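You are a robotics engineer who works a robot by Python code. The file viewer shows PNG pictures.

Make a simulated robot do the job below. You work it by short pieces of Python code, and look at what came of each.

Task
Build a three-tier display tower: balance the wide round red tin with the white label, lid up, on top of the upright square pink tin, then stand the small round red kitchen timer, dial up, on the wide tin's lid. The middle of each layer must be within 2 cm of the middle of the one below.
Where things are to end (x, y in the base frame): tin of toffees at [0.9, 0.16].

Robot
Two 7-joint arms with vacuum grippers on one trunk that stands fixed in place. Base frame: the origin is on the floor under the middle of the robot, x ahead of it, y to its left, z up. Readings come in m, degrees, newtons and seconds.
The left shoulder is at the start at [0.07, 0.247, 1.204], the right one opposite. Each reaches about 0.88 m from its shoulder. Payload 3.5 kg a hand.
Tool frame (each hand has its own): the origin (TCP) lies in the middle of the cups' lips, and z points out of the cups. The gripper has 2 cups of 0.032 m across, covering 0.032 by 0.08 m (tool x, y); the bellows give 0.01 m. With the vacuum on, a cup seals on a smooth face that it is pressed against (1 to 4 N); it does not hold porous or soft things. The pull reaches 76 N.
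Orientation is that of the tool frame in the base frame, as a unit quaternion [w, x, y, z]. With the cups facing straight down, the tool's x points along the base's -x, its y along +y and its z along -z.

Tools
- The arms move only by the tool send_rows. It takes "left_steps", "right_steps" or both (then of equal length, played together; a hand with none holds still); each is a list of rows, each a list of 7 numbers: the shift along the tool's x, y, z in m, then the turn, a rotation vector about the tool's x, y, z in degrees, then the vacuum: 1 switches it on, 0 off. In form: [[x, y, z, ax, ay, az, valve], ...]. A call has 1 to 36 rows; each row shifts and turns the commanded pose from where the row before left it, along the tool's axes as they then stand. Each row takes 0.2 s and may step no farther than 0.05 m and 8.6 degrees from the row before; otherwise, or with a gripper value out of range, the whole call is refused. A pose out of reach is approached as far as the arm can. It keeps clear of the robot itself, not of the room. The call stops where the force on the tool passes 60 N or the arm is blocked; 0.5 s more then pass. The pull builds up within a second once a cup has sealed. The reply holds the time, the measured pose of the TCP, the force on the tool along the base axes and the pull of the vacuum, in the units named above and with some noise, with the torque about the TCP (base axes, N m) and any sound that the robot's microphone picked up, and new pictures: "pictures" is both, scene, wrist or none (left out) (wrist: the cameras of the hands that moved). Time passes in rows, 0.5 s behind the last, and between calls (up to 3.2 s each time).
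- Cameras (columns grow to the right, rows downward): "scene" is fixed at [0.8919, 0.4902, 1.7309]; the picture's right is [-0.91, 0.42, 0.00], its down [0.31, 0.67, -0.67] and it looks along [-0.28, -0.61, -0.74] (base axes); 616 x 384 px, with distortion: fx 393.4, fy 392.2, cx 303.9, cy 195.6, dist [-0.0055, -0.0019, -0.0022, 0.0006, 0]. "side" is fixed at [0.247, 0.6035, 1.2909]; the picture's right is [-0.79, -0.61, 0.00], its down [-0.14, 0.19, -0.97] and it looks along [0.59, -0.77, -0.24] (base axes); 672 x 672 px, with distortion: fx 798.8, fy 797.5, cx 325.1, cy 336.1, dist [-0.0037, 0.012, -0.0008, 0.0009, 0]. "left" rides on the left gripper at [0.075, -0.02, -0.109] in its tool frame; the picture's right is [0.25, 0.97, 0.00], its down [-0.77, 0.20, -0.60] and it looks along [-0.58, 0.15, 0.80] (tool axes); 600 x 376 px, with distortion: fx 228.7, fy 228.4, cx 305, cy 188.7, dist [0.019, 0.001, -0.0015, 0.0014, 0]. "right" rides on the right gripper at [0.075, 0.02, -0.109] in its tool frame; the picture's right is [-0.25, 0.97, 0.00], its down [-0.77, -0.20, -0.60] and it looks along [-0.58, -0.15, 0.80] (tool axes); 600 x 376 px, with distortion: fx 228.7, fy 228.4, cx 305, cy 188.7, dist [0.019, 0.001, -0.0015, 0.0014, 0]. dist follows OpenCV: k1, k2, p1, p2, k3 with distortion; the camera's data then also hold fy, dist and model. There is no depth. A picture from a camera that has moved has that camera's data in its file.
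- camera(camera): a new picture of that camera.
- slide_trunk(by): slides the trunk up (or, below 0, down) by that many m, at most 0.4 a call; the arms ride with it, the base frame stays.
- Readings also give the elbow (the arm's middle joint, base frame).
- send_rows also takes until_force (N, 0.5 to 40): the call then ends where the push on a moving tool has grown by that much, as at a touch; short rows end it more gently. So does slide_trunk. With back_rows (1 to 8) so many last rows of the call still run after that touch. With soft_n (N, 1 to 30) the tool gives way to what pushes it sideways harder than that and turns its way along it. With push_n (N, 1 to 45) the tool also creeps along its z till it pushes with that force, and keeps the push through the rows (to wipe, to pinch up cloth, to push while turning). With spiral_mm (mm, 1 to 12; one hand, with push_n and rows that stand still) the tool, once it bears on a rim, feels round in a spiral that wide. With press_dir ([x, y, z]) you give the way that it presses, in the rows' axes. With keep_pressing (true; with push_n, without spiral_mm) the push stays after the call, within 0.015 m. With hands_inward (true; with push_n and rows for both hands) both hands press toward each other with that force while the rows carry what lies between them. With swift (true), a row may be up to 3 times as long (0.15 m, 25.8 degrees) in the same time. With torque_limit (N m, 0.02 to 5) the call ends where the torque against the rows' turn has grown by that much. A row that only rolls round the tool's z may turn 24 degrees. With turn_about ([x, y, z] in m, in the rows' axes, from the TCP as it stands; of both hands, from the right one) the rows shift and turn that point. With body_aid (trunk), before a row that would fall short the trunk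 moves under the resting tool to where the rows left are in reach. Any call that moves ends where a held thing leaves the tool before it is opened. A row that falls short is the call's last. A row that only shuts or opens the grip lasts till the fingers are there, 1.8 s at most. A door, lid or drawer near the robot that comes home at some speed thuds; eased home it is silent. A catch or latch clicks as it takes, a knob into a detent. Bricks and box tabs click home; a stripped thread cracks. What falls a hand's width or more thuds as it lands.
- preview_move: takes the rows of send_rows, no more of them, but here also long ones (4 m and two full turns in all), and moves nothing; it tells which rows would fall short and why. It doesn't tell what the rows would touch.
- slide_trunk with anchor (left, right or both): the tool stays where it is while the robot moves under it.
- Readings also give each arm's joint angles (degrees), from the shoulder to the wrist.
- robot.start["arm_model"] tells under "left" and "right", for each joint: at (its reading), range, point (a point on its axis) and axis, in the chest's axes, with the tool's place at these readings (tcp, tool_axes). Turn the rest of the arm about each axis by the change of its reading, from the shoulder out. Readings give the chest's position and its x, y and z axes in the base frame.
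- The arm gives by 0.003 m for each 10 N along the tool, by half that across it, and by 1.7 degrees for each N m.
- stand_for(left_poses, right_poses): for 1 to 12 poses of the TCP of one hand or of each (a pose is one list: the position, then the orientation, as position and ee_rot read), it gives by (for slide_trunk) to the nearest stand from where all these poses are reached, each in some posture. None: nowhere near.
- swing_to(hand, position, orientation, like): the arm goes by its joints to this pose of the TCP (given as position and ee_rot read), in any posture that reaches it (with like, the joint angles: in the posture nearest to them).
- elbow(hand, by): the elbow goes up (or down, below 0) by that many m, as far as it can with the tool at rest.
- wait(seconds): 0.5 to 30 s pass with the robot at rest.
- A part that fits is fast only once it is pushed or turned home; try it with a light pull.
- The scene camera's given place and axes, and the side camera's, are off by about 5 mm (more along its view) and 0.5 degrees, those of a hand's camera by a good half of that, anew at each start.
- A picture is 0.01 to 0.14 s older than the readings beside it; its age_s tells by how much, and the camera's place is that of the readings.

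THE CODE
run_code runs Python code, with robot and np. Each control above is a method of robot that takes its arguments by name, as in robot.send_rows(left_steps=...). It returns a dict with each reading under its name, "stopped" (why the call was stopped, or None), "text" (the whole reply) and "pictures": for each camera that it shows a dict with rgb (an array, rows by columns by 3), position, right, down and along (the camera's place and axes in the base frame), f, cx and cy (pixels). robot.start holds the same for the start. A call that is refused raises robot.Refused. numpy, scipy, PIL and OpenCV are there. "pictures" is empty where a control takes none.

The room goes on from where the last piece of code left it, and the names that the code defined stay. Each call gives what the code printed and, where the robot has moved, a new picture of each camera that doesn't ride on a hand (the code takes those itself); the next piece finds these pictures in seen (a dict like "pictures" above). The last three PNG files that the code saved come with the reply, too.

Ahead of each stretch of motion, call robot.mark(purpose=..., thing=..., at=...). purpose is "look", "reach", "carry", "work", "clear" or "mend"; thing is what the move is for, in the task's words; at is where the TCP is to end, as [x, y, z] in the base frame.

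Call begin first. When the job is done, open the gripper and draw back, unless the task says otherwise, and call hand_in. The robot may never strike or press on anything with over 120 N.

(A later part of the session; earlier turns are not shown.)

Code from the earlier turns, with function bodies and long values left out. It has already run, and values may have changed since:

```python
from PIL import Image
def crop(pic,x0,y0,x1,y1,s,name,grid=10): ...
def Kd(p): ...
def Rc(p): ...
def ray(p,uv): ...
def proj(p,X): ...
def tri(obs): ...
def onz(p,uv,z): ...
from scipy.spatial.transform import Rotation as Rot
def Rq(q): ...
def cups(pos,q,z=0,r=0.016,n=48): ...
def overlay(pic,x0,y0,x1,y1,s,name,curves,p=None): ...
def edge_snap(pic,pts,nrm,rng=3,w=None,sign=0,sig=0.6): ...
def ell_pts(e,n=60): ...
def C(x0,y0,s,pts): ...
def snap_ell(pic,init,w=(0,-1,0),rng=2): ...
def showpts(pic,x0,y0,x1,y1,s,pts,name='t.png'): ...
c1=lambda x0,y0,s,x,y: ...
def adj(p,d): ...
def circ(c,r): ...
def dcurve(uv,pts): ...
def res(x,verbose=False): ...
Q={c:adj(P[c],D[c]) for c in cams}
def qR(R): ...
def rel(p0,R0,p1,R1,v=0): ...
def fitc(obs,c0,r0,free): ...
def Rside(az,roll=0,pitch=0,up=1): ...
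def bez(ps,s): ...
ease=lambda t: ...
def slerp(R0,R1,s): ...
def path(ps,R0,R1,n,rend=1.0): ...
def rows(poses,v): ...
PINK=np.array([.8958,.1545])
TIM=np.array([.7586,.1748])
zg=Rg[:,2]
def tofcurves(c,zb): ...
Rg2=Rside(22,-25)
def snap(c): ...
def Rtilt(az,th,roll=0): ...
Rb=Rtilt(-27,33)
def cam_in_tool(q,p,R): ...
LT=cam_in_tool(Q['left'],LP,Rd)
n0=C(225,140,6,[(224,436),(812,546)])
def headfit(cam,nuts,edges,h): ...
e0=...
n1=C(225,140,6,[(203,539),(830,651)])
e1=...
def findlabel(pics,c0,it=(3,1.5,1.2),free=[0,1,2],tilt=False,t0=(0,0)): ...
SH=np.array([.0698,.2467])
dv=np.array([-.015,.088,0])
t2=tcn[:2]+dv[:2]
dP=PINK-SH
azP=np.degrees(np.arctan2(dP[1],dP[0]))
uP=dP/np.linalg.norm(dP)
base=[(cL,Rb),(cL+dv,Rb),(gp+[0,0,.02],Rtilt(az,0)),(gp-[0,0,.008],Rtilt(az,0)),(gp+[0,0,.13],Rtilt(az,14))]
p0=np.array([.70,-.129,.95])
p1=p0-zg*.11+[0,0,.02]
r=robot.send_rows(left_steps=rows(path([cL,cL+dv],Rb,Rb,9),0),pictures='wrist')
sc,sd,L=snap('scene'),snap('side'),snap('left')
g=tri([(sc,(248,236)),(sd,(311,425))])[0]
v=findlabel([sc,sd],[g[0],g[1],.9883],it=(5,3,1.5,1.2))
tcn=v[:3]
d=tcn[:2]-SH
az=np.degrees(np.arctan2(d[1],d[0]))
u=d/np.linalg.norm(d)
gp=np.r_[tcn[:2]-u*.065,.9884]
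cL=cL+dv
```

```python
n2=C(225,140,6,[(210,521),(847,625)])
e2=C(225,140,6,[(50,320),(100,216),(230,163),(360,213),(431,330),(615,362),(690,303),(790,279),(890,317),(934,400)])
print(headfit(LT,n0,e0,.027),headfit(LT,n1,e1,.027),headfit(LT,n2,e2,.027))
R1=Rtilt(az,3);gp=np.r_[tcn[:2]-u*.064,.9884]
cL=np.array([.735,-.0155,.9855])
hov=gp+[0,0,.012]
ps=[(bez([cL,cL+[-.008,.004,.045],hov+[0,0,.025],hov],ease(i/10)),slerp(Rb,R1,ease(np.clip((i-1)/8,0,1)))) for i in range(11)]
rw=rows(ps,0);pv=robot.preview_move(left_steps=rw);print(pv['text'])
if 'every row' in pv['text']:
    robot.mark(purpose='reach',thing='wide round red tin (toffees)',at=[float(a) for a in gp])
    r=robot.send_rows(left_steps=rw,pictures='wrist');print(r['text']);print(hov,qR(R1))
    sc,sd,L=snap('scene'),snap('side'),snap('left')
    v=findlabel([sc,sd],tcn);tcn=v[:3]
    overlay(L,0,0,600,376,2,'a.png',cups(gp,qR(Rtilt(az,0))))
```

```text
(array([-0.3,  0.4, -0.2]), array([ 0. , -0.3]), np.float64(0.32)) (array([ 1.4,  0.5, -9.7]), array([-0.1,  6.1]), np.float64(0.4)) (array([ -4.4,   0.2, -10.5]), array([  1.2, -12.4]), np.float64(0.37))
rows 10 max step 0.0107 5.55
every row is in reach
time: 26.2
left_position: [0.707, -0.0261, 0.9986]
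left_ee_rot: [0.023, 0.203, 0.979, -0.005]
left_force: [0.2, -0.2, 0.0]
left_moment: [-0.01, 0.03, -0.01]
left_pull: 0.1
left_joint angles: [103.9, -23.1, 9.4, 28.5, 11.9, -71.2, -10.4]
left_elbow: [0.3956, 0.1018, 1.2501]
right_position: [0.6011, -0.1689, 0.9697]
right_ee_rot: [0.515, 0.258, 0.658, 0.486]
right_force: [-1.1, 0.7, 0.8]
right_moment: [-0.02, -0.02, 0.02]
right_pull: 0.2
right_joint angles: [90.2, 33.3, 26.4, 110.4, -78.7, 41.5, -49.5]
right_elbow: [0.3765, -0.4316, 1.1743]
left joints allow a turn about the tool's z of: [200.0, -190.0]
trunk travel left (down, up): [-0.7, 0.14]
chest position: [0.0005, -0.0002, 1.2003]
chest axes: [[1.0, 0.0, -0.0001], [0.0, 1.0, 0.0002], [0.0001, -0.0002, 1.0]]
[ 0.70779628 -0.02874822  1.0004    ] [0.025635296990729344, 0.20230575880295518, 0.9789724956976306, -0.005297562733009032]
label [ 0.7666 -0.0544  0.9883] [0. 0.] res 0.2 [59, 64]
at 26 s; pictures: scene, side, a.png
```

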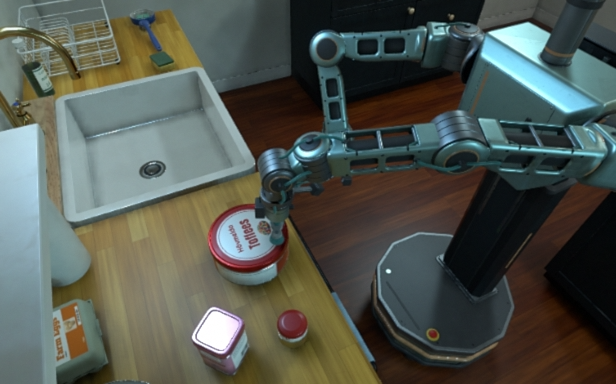

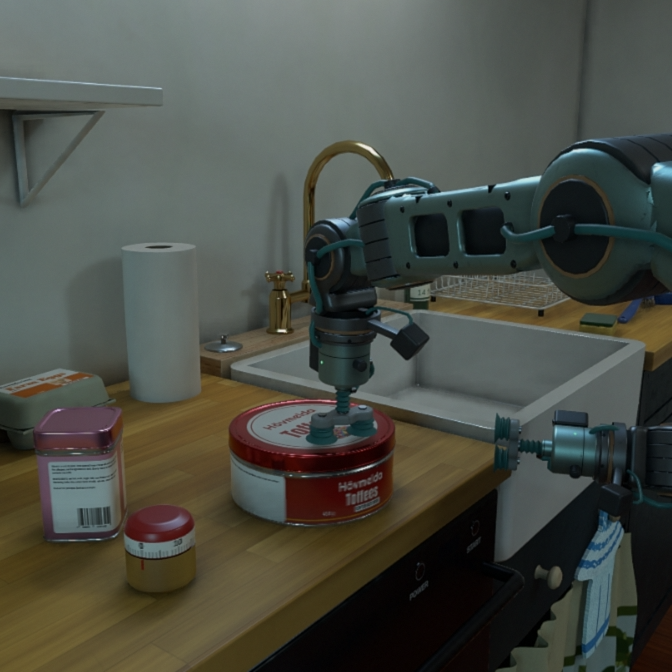

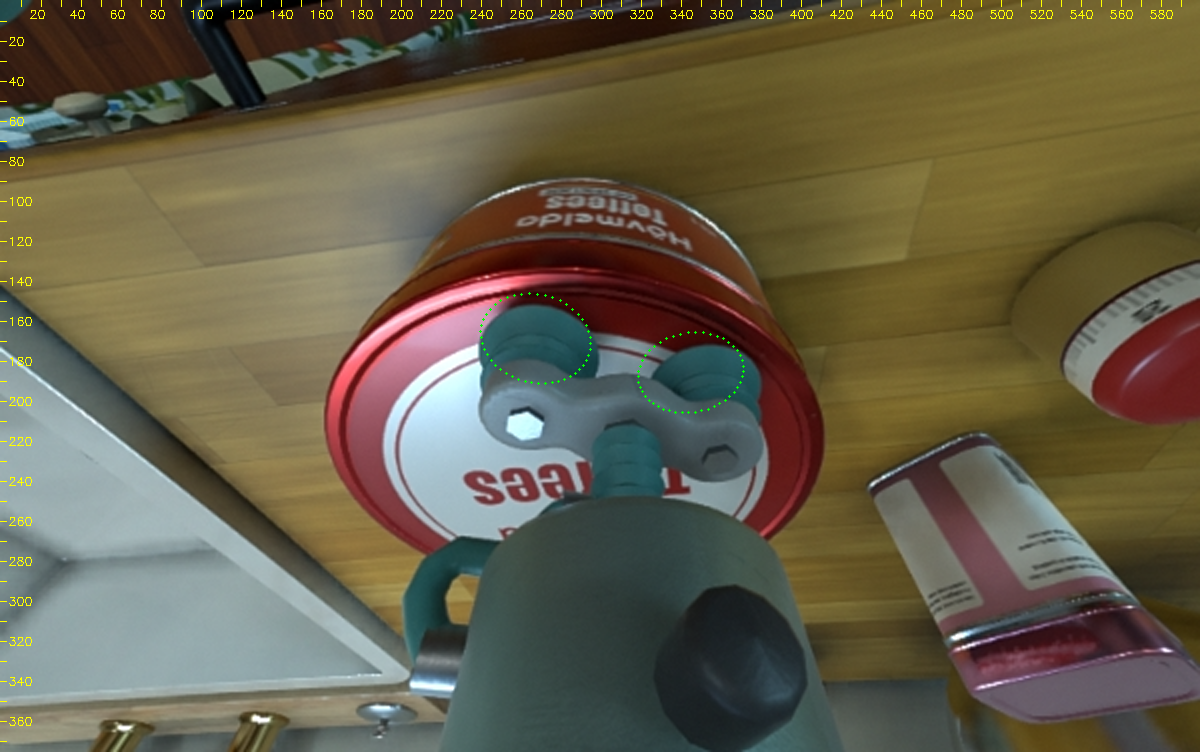

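```python
cL=np.array([.707,-.0261,.9986])
gp=np.r_[tcn[:2]-u*.0635,.9884]
ps=[(cL,R1),(gp+[0,0,.005],R1),(gp+[0,0,.001],R1),(gp-[0,0,.003],R1),(gp-[0,0,.006],R1),(gp-[0,0,.008],R1)]
r=robot.send_rows(left_steps=rows(ps,1)+[[0,0,0,0,0,0,1]]*3,pictures='wrist');print(r['text'])
cL=ps[-1][0]
crop(r['pictures']['left'],140,60,440,300,4,'a.png');
```

```text
rows 5 max step 0.0062 0.0
time: 27.8
left_position: [0.7074, -0.0301, 0.9882]
left_ee_rot: [0.023, 0.203, 0.979, -0.005]
left_force: [7.3, -4.0, 12.7]
left_mean force: [8.48, -3.42, 12.7]
left_moment: [0.1, 0.5, 0.0]
left_pull: 75.4
left_joint angles: [100.2, -23.7, 7.3, 23.3, 10.9, -73.2, -9.4]
left_elbow: [0.395, 0.1, 1.2302]
right_position: [0.5996, -0.1684, 0.9713]
right_ee_rot: [0.515, 0.258, 0.658, 0.486]
right_force: [0.8, 0.4, 0.2]
right_mean force: [0.31, 0.06, 0.03]
right_moment: [0.06, 0.02, -0.04]
right_pull: 0.1
right_joint angles: [90.2, 33.3, 26.5, 110.4, -78.7, 41.5, -49.5]
right_elbow: [0.3765, -0.4316, 1.1743]
left joints allow a turn about the tool's z of: [190.0, -180.0]
trunk travel left (down, up): [-0.7, 0.14]
chest position: [-0.002, -0.0007, 1.2014]
chest axes: [[1.0, -0.0001, 0.0016], [0.0001, 1.0, 0.0004], [-0.0016, -0.0004, 1.0]]
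at 28 s; pictures: scene, side, a.png
```

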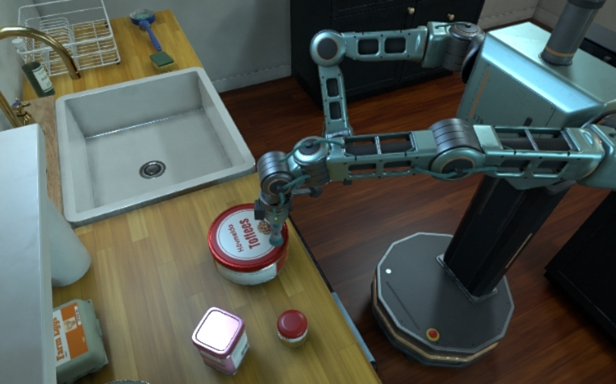

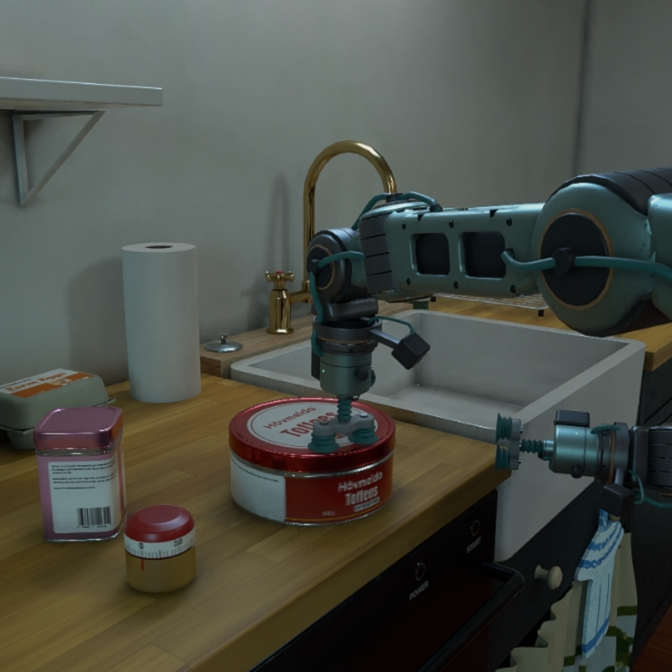

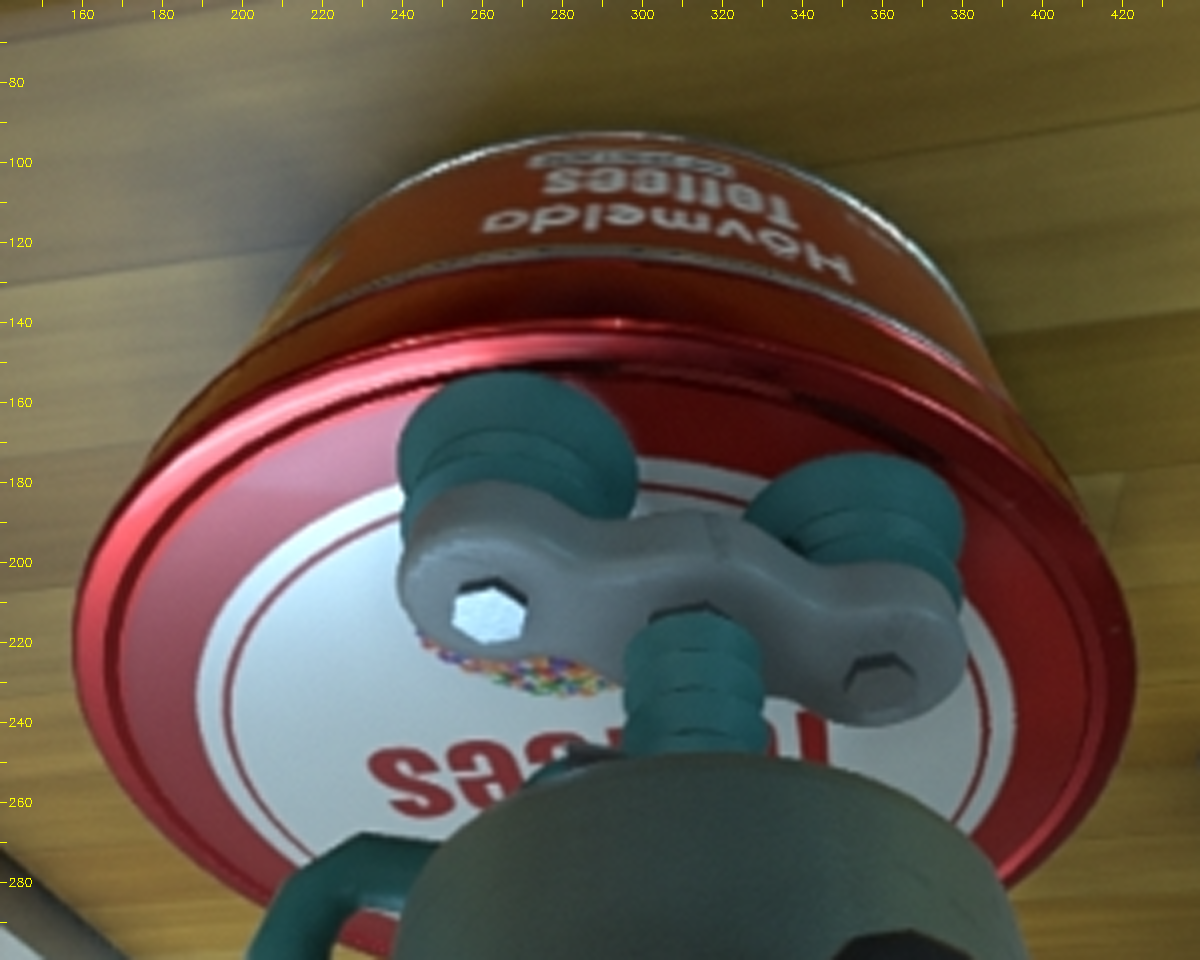

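```python
robot.mark(purpose='carry',thing='wide round red tin (toffees)',at=[.805,.165,1.097])
r=robot.slide_trunk(by=.09);print(r['text'])
sc,sd,L=snap('scene'),snap('side'),snap('left')
v=findlabel([sc,sd],tcn+[-.002,0,.075],it=(8,5,3,1.5,1.2),tilt=True,t0=(1,3))
crop(L,140,60,440,300,4,'a.png');
```

```text
time: 29.5
left_position: [0.7081, -0.0306, 1.0679]
left_ee_rot: [0.02, 0.201, 0.979, -0.008]
left_force: [5.1, -0.9, -4.3]
left_moment: [-0.11, 0.39, 0.1]
left_pull: 75.4
left_joint angles: [99.4, -23.4, 7.0, 23.9, 9.3, -72.0, -8.1]
left_elbow: [0.4014, 0.1025, 1.3173]
right_position: [0.6014, -0.1689, 1.0586]
right_ee_rot: [0.512, 0.259, 0.658, 0.487]
right_force: [0.1, -0.4, -0.4]
right_moment: [-0.04, 0.01, -0.01]
right_pull: 0.1
right_joint angles: [89.3, 33.5, 27.2, 109.9, -78.5, 41.1, -49.7]
right_elbow: [0.3758, -0.4313, 1.2626]
trunk travel left (down, up): [-0.79, 0.05]
chest position: [0.0008, 0.0003, 1.2938]
chest axes: [[1.0, 0.0, -0.001], [0.0, 1.0, 0.0002], [0.001, -0.0002, 1.0]]
label [ 0.767  -0.055   1.0661] [-0.9 -3.6] res 0.31 [60, 49]
at 30 s; pictures: scene, side, a.png
```

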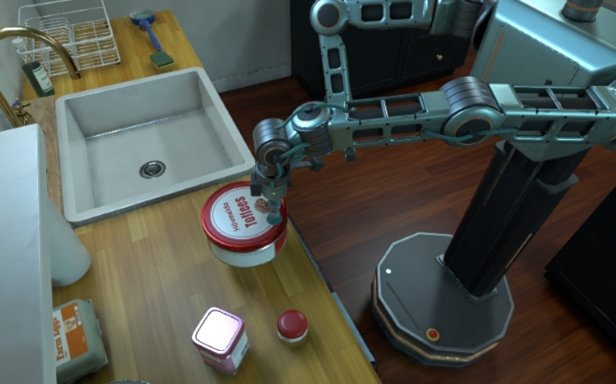

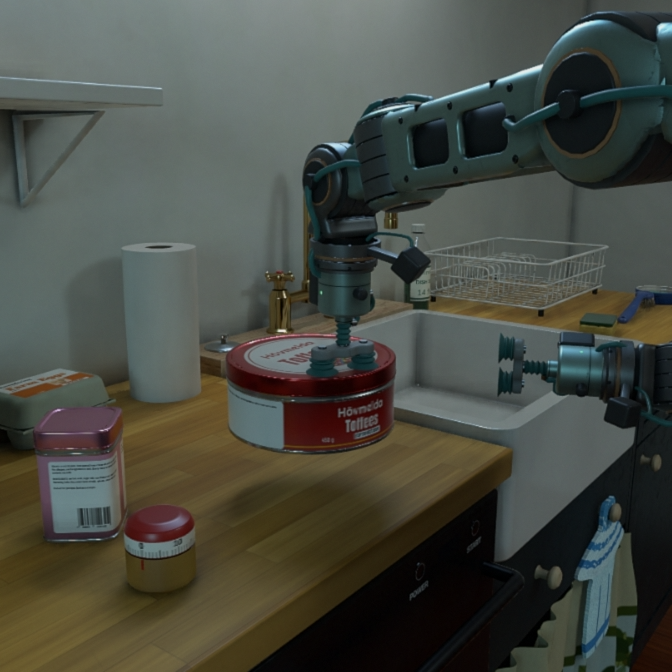

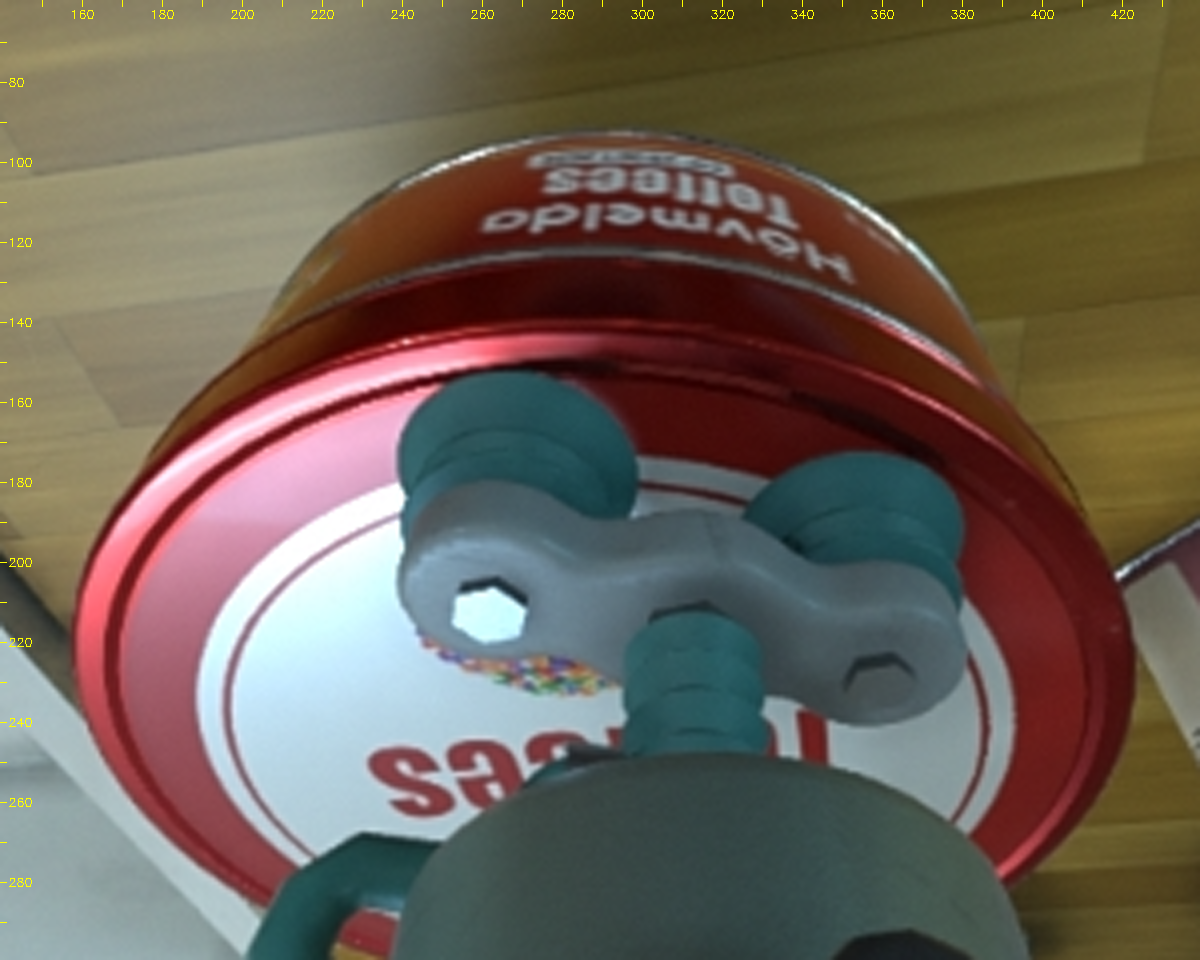

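```python
import math
def sim2d(phi,bias,mp,mu,mug,b=.049,m=.45,R=.0915,h=.077,H=.113,Tend=.7,dt=4e-5,k=2e4,c=25):
    Ip=mp*(.075**2+H**2)/12*1.2;It=m*(R*R/4+h*h/12)
    p=[0,H/2,0,0,0,0];f=math.radians(phi);s=b-bias
    t=[-b+s*math.cos(f)-h/2*math.sin(f),H+s*math.sin(f)+h/2*math.cos(f),f,0,0,0];mx=0;mt=0
    for i in range(int(Tend/dt)):
        Fp=[0,-mp*9.81,0];Ft=[0,-m*9.81,0];cp,sp=math.cos(p[2]),math.sin(p[2]);ct,st=math.cos(t[2]),math.sin(t[2])
        for sx in(-b,b):
            rx,rz=sx*cp+H/2*sp,sx*sp-H/2*cp;z=p[1]+rz
            if z<0:
                vx,vz=p[3]-p[5]*rz,p[4]+p[5]*rx;N=max(0,-k*z-c*vz);F=-mug*N*math.tanh(vx/.005)
                Fp[0]+=F;Fp[1]+=N;Fp[2]+=rx*N-rz*F
            rx,rz=sx*cp-H/2*sp,sx*sp+H/2*cp;qx,qz=p[0]+rx-t[0],p[1]+rz-t[1];pen=-st*qx+ct*qz+h/2
            if pen>0:
                vx=t[3]-t[5]*qz-(p[3]-p[5]*rz);vz=t[4]+t[5]*qx-(p[4]+p[5]*rx)
                N=max(0,k*pen-c*(-st*vx+ct*vz));F=-mu*N*math.tanh((ct*vx+st*vz)/.005)
                fx,fz=-st*N+ct*F,ct*N+st*F
                Ft[0]+=fx;Ft[1]+=fz;Ft[2]+=qx*fz-qz*fx;Fp[0]-=fx;Fp[1]-=fz;Fp[2]-=rx*fz-rz*fx
        for j,(a,bb) in enumerate(((mp,m),(mp,m),(Ip,It))):
            p[3+j]+=Fp[j]/a*dt;p[j]+=p[3+j]*dt;t[3+j]+=Ft[j]/bb*dt;t[j]+=t[3+j]*dt
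        mx=max(mx,abs(p[2]));mt=min(mt,t[2])
    return [round(a,1) for a in(p[0]*1e3,t[0]*1e3,math.degrees(mx),math.degrees(mt),math.degrees(t[2]))]
for phi,bias in((15.5,0),(13.6,.008),(7,.008)):
    for mp in(.07,.18):
        for mu,mug in((.25,.25),(.5,.5),(.9,.9)):
            print(phi,bias,mp,mu,sim2d(phi,bias,mp,mu,mug))
```

```text
15.5 0 0.07 0.25 [0.1, -7.1, 0.7, -0.8, 0.0]
15.5 0 0.07 0.5 [-4.3, -5.1, 3.9, -3.4, -0.1]
15.5 0 0.07 0.9 [-1.3, -0.5, 4.0, -2.2, -0.0]
15.5 0 0.18 0.25 [1.3, -7.5, 0.6, -0.9, 0.0]
15.5 0 0.18 0.5 [-2.6, -4.1, 1.9, -1.7, 0.0]
15.5 0 0.18 0.9 [-1.1, -0.6, 3.8, -3.9, -0.2]
13.6 0.008 0.07 0.25 [-1.7, -15.1, 1.3, -0.6, 0.1]
13.6 0.008 0.07 0.5 [-3.8, -12.4, 3.4, -1.9, 0.0]
13.6 0.008 0.07 0.9 [-0.5, -7.7, 3.4, -1.4, -0.0]
13.6 0.008 0.18 0.25 [0.9, -14.5, 0.4, -0.7, 0.1]
13.6 0.008 0.18 0.5 [-2.6, -10.2, 2.4, -1.7, 0.0]
13.6 0.008 0.18 0.9 [-1.0, -9.1, 2.5, -2.4, 0.1]
7 0.008 0.07 0.25 [-1.8, -9.6, 1.6, -0.4, 0.0]
7 0.008 0.07 0.5 [-1.8, -10.0, 1.7, -1.1, 0.0]
7 0.008 0.07 0.9 [-0.3, -8.2, 1.7, -1.1, 0.0]
7 0.008 0.18 0.25 [0.1, -10.0, 0.3, -0.4, 0.1]
7 0.008 0.18 0.5 [-1.3, -9.1, 1.3, -1.0, 0.0]
7 0.008 0.18 0.9 [-0.3, -8.4, 1.5, -1.6, 0.1]
at 30 s; pictures: none, as the robot has not moved
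```

```python
PINK=np.array([.8965,.155]);dP=PINK-SH;azP=np.degrees(np.arctan2(dP[1],dP[0]));uP=dP/np.linalg.norm(dP)
Rs=Rq([0.023,0.203,0.979,-0.005]);ts=Rs.T@(np.array([.7666,-.0544,.9883])-[.7074,-.0301,.9882]);ns=Rs.T@np.array([0,0,1.])
th=17.8;R2=Rtilt(azP,th);n=R2@ns;phi=np.arccos(n[2]);print(np.degrees(phi))
s=.047;bc=np.r_[PINK+uP*(-.049+s*np.cos(phi)),1.0235+s*np.sin(phi)]
topc=bc+n*.077;tp=topc-R2@ts;print(tp,topc)
hov=tp+[0,0,.014]
c0=cL+[0,0,.09]
ps=path([c0,c0+[.005,.03,.085],hov+[-.012,-.03,.035],hov],R1,R2,16)
pk=np.array([[0.8921,0.1057],[0.847,0.1609],[0.8993,0.2031],[0.9443,0.1479],[.8678,.1286],[.9184,.1236],[.8737,.1847]]);pk=np.c_[pk,np.full(7,1.0235)]
for p,R in ps:
    nn=R@ns;b=p+R@ts-nn*.077;q=pk-b;hh=-(q@nn);rr=np.linalg.norm(q+hh[:,None]*nn,axis=1)-.0925
    print(np.round(p,3),np.linalg.norm(p-R[:,2]*.19-np.r_[SH,1.292]).round(4),np.max(np.c_[hh,rr],1).min().round(3))
rw=rows(ps,1);pv=robot.preview_move(left_steps=rw+rows([(hov,R2),(tp-[0,0,.004],R2)],1));print(pv['text'])
```

```text
15.103006947738155
[0.81144881 0.1631487  1.09331875] [0.8729544  0.15757674 1.11008643]
[ 0.708 -0.029  1.07 ] 0.6864 0.11
[ 0.709 -0.028  1.073] 0.6855 0.108
[ 0.709 -0.025  1.081] 0.6832 0.104
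[ 0.712 -0.019  1.091] 0.6801 0.097
[ 0.716 -0.008  1.103] 0.6772 0.084
[0.723 0.006 1.115] 0.6751 0.066
[0.733 0.023 1.124] 0.6743 0.044
[0.744 0.044 1.131] 0.6749 0.041
[0.757 0.067 1.134] 0.6769 0.042
[0.77  0.089 1.134] 0.6798 0.042
[0.783 0.11  1.132] 0.6831 0.039
[0.793 0.128 1.127] 0.686 0.034
[0.801 0.142 1.122] 0.6879 0.029
[0.806 0.152 1.116] 0.6888 0.023
[0.81  0.159 1.112] 0.6888 0.018
[0.811 0.162 1.108] 0.6885 0.014
[0.811 0.163 1.107] 0.6883 0.013
rows 16 max step 0.0263 2.1
rows 1 max step 0.018 0.0
every row is in reach
at 30 s; pictures: scene, side
```

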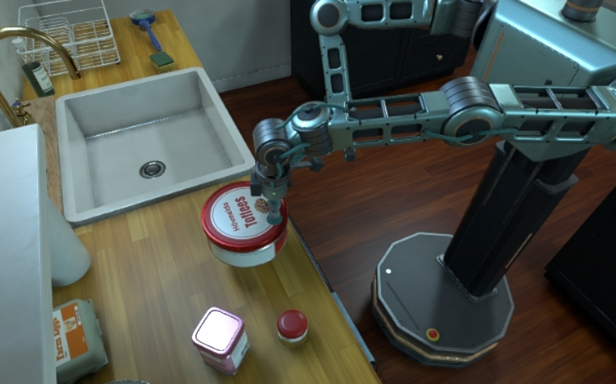

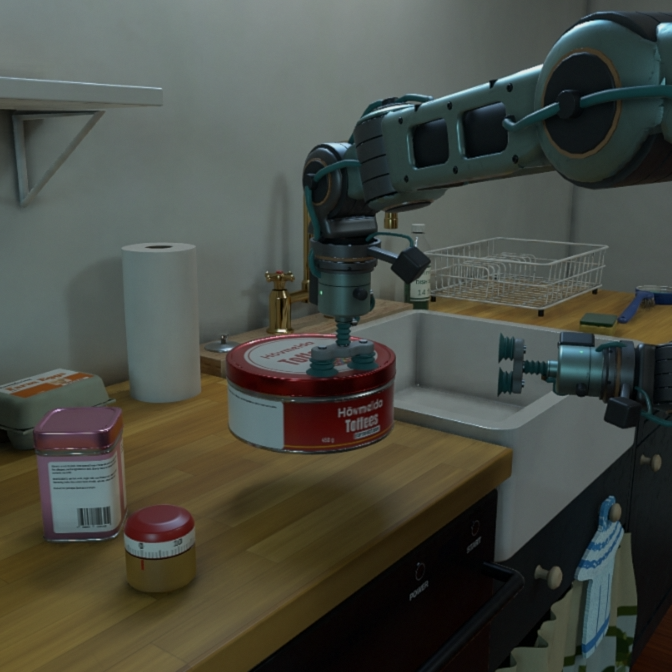

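```python
bw,f=fitc([(Q['right'],np.array([(519.5,256),(545,226),(575,212),(598,207),(535,271),(570,270),(595,264)],float)),(Q['scene'],np.array([(127,380.5),(110,382.5),(143,382.5)],float))],[1.1,.3,1.02],.12,[0,1,2,3]);print(bw,f)
gap=np.linalg.norm(bw[:2]-PINK)-abs(bw[3])-.0925;print('gap to bowl',gap)
if gap>.01:
    robot.mark(purpose='carry',thing='wide round red tin (toffees)',at=[float(a) for a in tp])
    r=robot.send_rows(left_steps=rw,pictures='wrist');print(r['text']);print(hov,qR(R2))
    sc,sd,L=snap('scene'),snap('side'),snap('left')
    pm,Rm=np.array(r['left_position']),Rq(r['left_ee_rot'])
    def tincurves(top,n):
        ax=np.cross([0,0,1],n);Rt=Rot.from_rotvec(ax/(np.linalg.norm(ax)+1e-12)*np.arccos(n[2])).as_matrix()
        return [circ([0,0,z],rr)[::3]@Rt.T+top for z,rr in((0,.0729),(-.0165,.0925),(-.0774,.0914))]
    cv=tincurves(pm+Rm@ts,Rm@ns)
    overlay(sd,0,280,240,560,4,'a.png',cv);overlay(sc,140,240,330,384,5,'b.png',cv);overlay(L,0,0,600,376,2,'c.png',cv+[circ([*TIM,.9714],.0193)[::4]])
```

```text
[1.1121 0.3001 1.0313 0.1313] [-0.6  1.   0.7 -1.   0.  -0.   0.4  0.2  0.2 -0.3]
gap to bowl 0.03607952978255147
time: 33.4
left_position: [0.8116, 0.1623, 1.1052]
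left_ee_rot: [0.148, 0.055, 0.987, -0.009]
left_force: [7.2, 0.8, -3.8]
left_moment: [-0.11, 0.42, -0.02]
left_pull: 75.8
left_joint angles: [99.7, -6.6, 5.5, 21.1, 8.9, -61.2, -8.1]
left_elbow: [0.4254, 0.201, 1.3209]
right_position: [0.6011, -0.1681, 1.0605]
right_ee_rot: [0.514, 0.26, 0.658, 0.486]
right_force: [-0.7, -0.2, 0.2]
right_moment: [0.01, -0.04, -0.02]
right_pull: 0.1
right_joint angles: [89.3, 33.5, 27.2, 109.9, -78.5, 41.1, -49.7]
right_elbow: [0.3758, -0.4313, 1.2626]
left joints allow a turn about the tool's z of: [190.0, -190.0]
trunk travel left (down, up): [-0.79, 0.05]
chest position: [0.0006, 0.0009, 1.2948]
chest axes: [[1.0, 0.0, -0.0003], [0.0, 1.0, 0.0002], [0.0003, -0.0002, 1.0]]
[0.81144881 0.1631487  1.10731875] [0.1544744371775066, 0.05454288411135884, 0.9864531261868879, -0.008541187717361322]
at 34 s; pictures: scene, side, a.png, b.png, c.png
```

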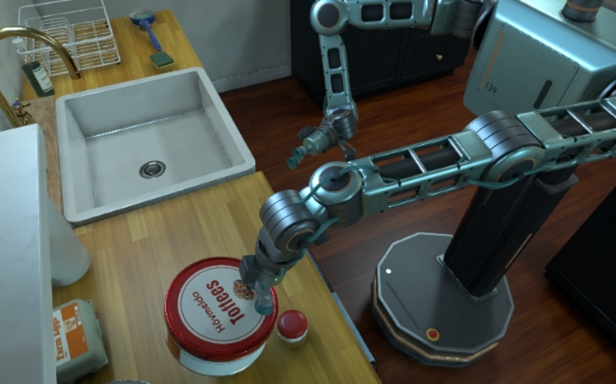

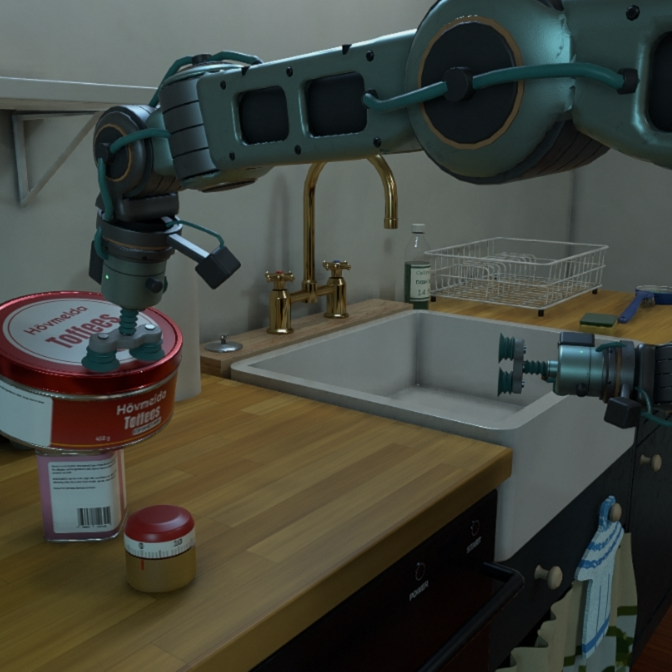

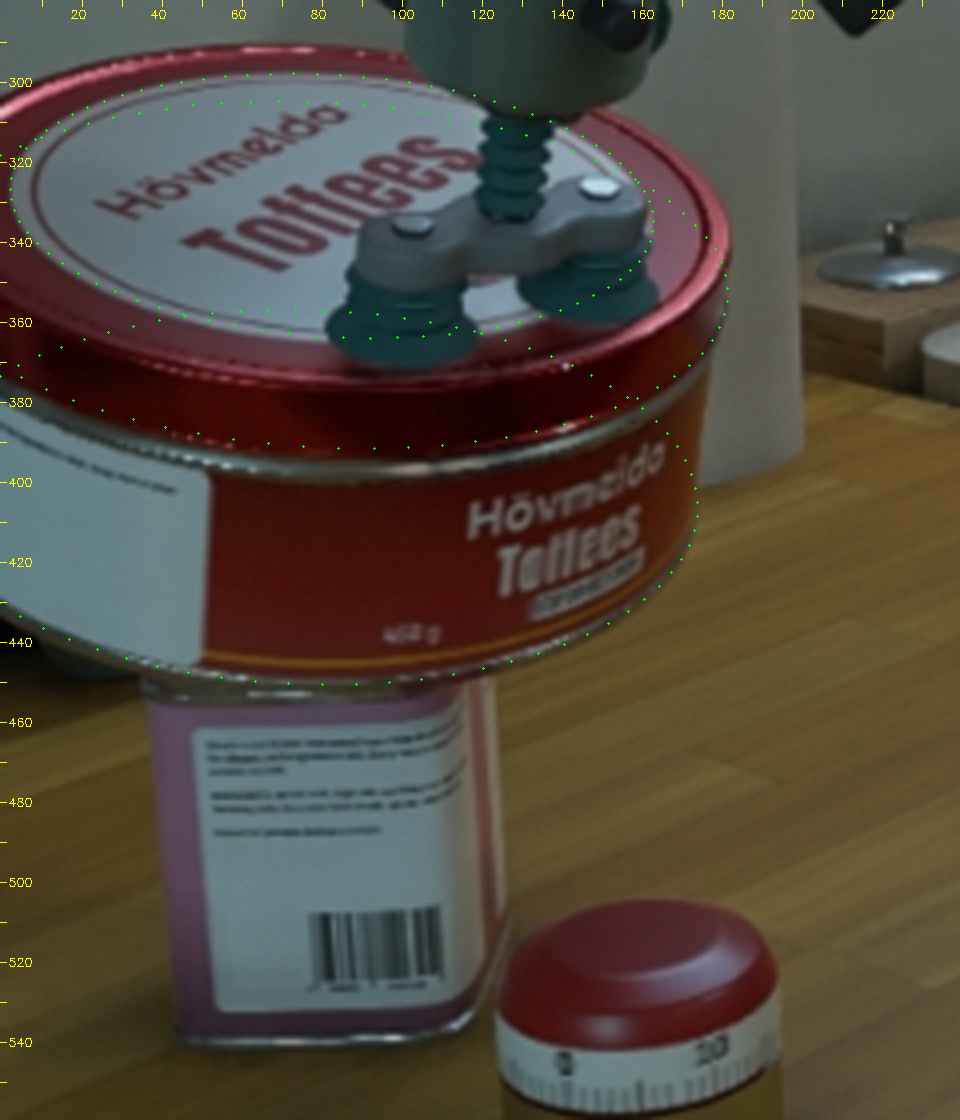

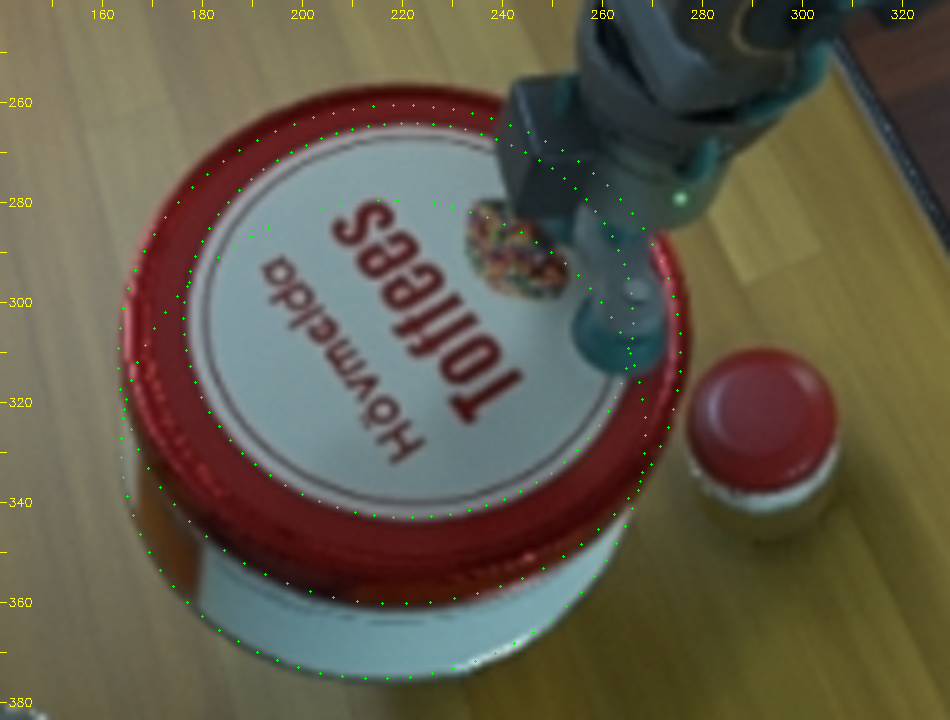

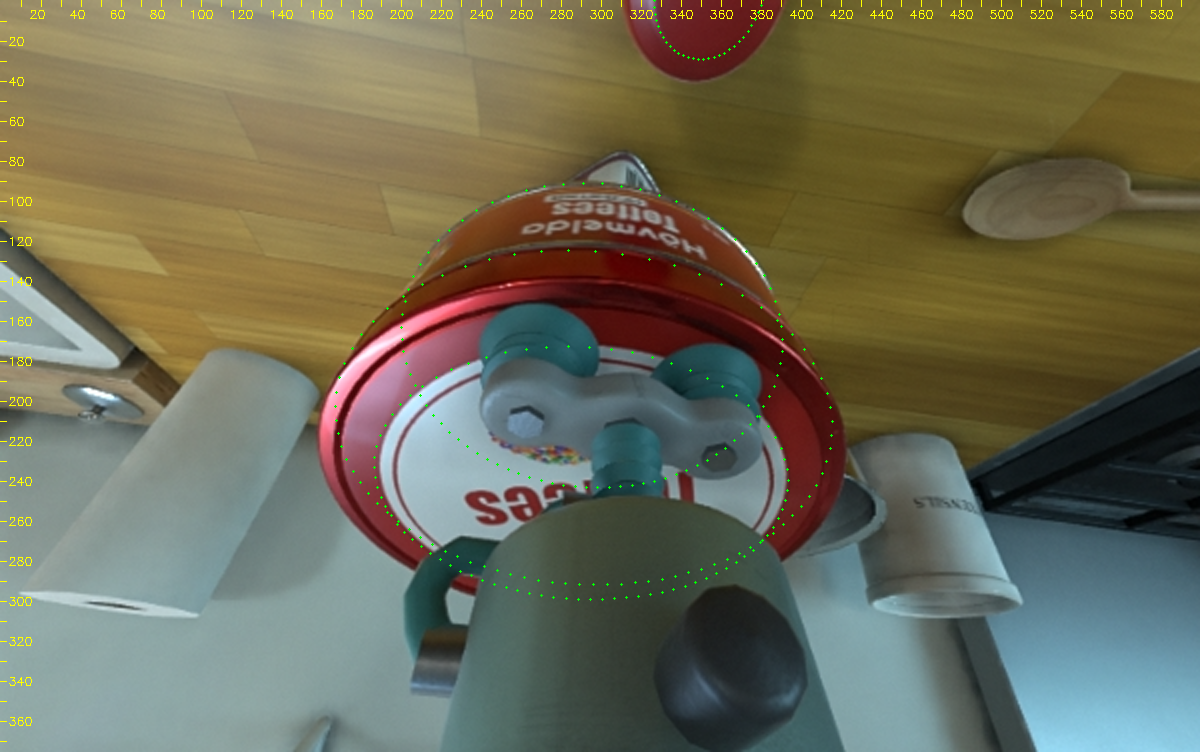

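```python
dn_=lambda R,d,v:[float(a) for a in R.T@np.array(d,float)]+[0,0,0,v]
rw=[dn_(R2,[0,0,-.003],1)]*2+[dn_(R2,[0,0,-.002],1)]+[dn_(R2,[0,0,-.0012],1)]*7
r=robot.send_rows(left_steps=rw,until_force=2,pictures='wrist');print(r['text'])
r=robot.wait(seconds=.6);print(r['left_position'],r['left_mean force'],r['left_moment'])
sc,sd,L=snap('scene'),snap('side'),snap('left')
pm,Rm=np.array(r['left_position']),Rq(r['left_ee_rot'])
cv=tincurves(pm+Rm@ts,Rm@ns)
overlay(sd,0,280,240,560,4,'a.png',cv);
nn=Rm@ns;b=pm+Rm@ts-nn*.0774;print(b,-(pk-b)@nn)
```

```text
time: 35.5
left_position: [0.8108, 0.1628, 1.0979]
left_ee_rot: [0.148, 0.055, 0.987, -0.011]
left_force: [6.4, 0.5, -1.7]
left_moment: [-0.12, 0.3, 0.02]
left_pull: 76.2
left_joint angles: [99.5, -6.4, 5.8, 22.1, 9.0, -59.9, -8.3]
left_elbow: [0.4258, 0.2019, 1.3228]
right_position: [0.6017, -0.1695, 1.0606]
right_ee_rot: [0.514, 0.259, 0.657, 0.486]
right_force: [-0.1, -0.3, -0.6]
right_moment: [0.0, -0.01, -0.03]
right_pull: 0.0
right_joint angles: [89.3, 33.5, 27.2, 109.9, -78.5, 41.1, -49.7]
right_elbow: [0.3758, -0.4313, 1.2626]
left joints allow a turn about the tool's z of: [190.0, -190.0]
trunk travel left (down, up): [-0.79, 0.05]
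chest position: [-0.0007, -0.0014, 1.2945]
chest axes: [[1.0, 0.0, 0.0003], [0.0, 1.0, 0.0001], [-0.0003, -0.0001, 1.0]]
stopped in row 6 (left hand): the force on the tool changed by as much as was asked; the commanded pose now lies on the row's line, as far along as the tool got
[0.8109, 0.1628, 1.0978] [6.02, 0.82, -0.06] [-0.14, 0.29, 0.02]
[0.89166744 0.15466675 1.03880092] [0.0165231  0.00362185 0.01512304 0.02799967 0.00979473 0.02241486
 0.0094199 ]
at 36 s; pictures: scene, side, a.png
```

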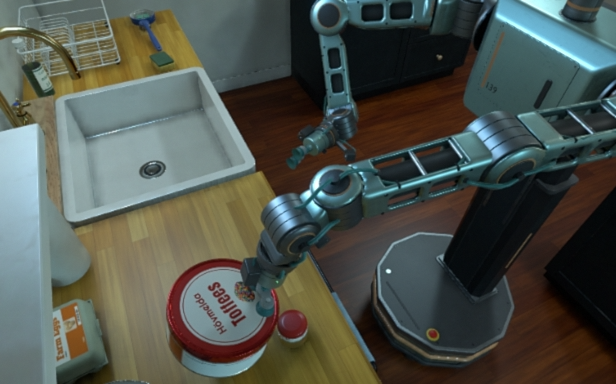

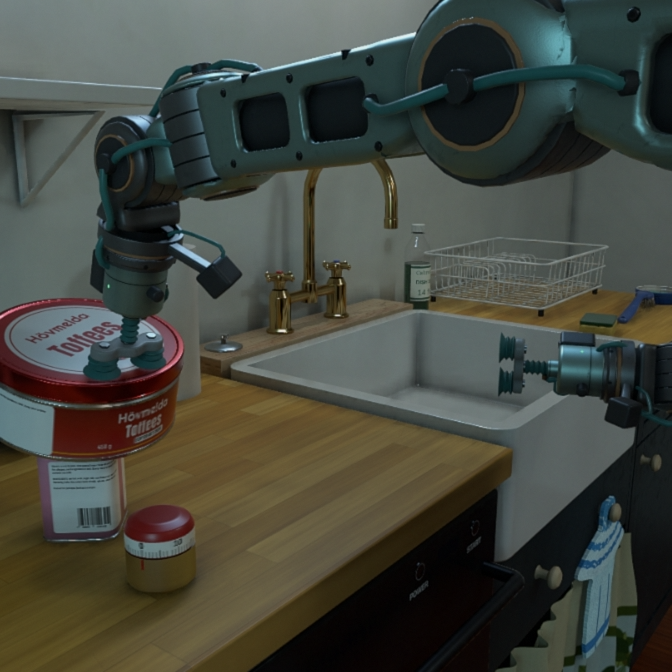

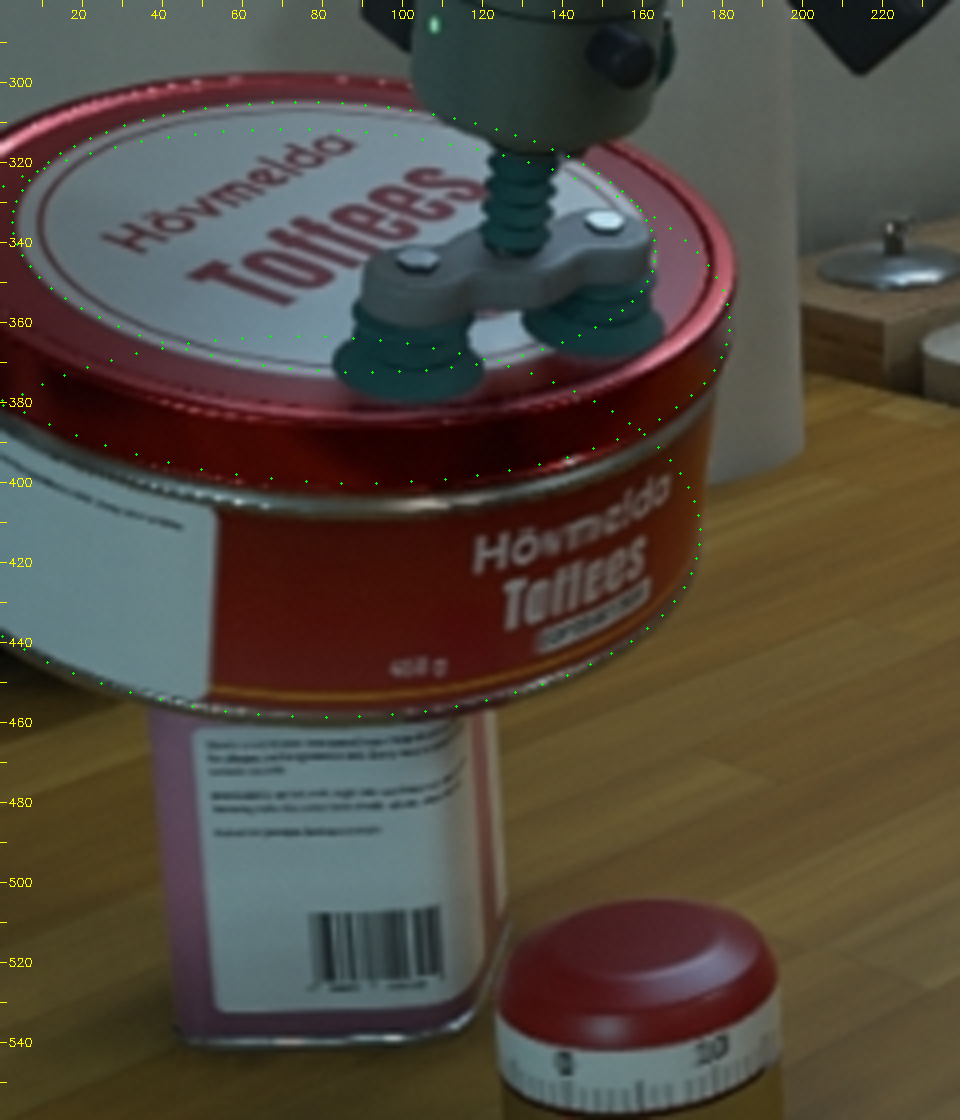

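```python
cL=pm.copy()
steps=[[0,0,0]]*2+[[0,0,.002],[0,0,.004],[-.002,0,.008],[-.007,.001,.010],[-.008,.001,.005]]
cL=cL+np.sum(steps,0)
robot.mark(purpose='clear',thing='wide round red tin (toffees)',at=[float(a) for a in cL])
r=robot.send_rows(left_steps=[dn_(R2,s,0) for s in steps],pictures='wrist');print(r['text'])
sc,sd,L=snap('scene'),snap('side'),snap('left')
v=findlabel([sc,sd],[.891,.155,1.103],it=(7,4,2,1.2))
overlay(sd,0,280,240,610,3,'a.png',tincurves(v[:3],np.array([0,0,1.])));crop(L,0,0,600,376,2,'b.png');
```

```text
time: 38.3
left_position: [0.7956, 0.1639, 1.1286]
left_ee_rot: [0.154, 0.056, 0.986, -0.008]
left_force: [-0.5, -0.1, 0.3]
left_moment: [0.01, 0.0, 0.01]
left_pull: 0.1
left_joint angles: [109.7, -5.3, 8.6, 38.1, 10.9, -53.3, -9.4]
left_elbow: [0.4168, 0.2069, 1.3851]
right_position: [0.6019, -0.1695, 1.0605]
right_ee_rot: [0.514, 0.259, 0.657, 0.486]
right_force: [-0.5, -0.4, 0.6]
right_moment: [-0.01, 0.0, -0.01]
right_pull: 0.1
right_joint angles: [89.3, 33.5, 27.2, 109.9, -78.5, 41.1, -49.7]
right_elbow: [0.3758, -0.4313, 1.2626]
left joints allow a turn about the tool's z of: [210.0, -210.0]
trunk travel left (down, up): [-0.79, 0.05]
chest position: [-0.0005, -0.0014, 1.2944]
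chest axes: [[1.0, 0.0, 0.0002], [0.0, 1.0, 0.0001], [-0.0002, -0.0001, 1.0]]
label [0.8928 0.1546 1.1043] [0. 0.] res 0.19 [68, 55]
at 38 s; pictures: scene, side, a.png, b.png
```

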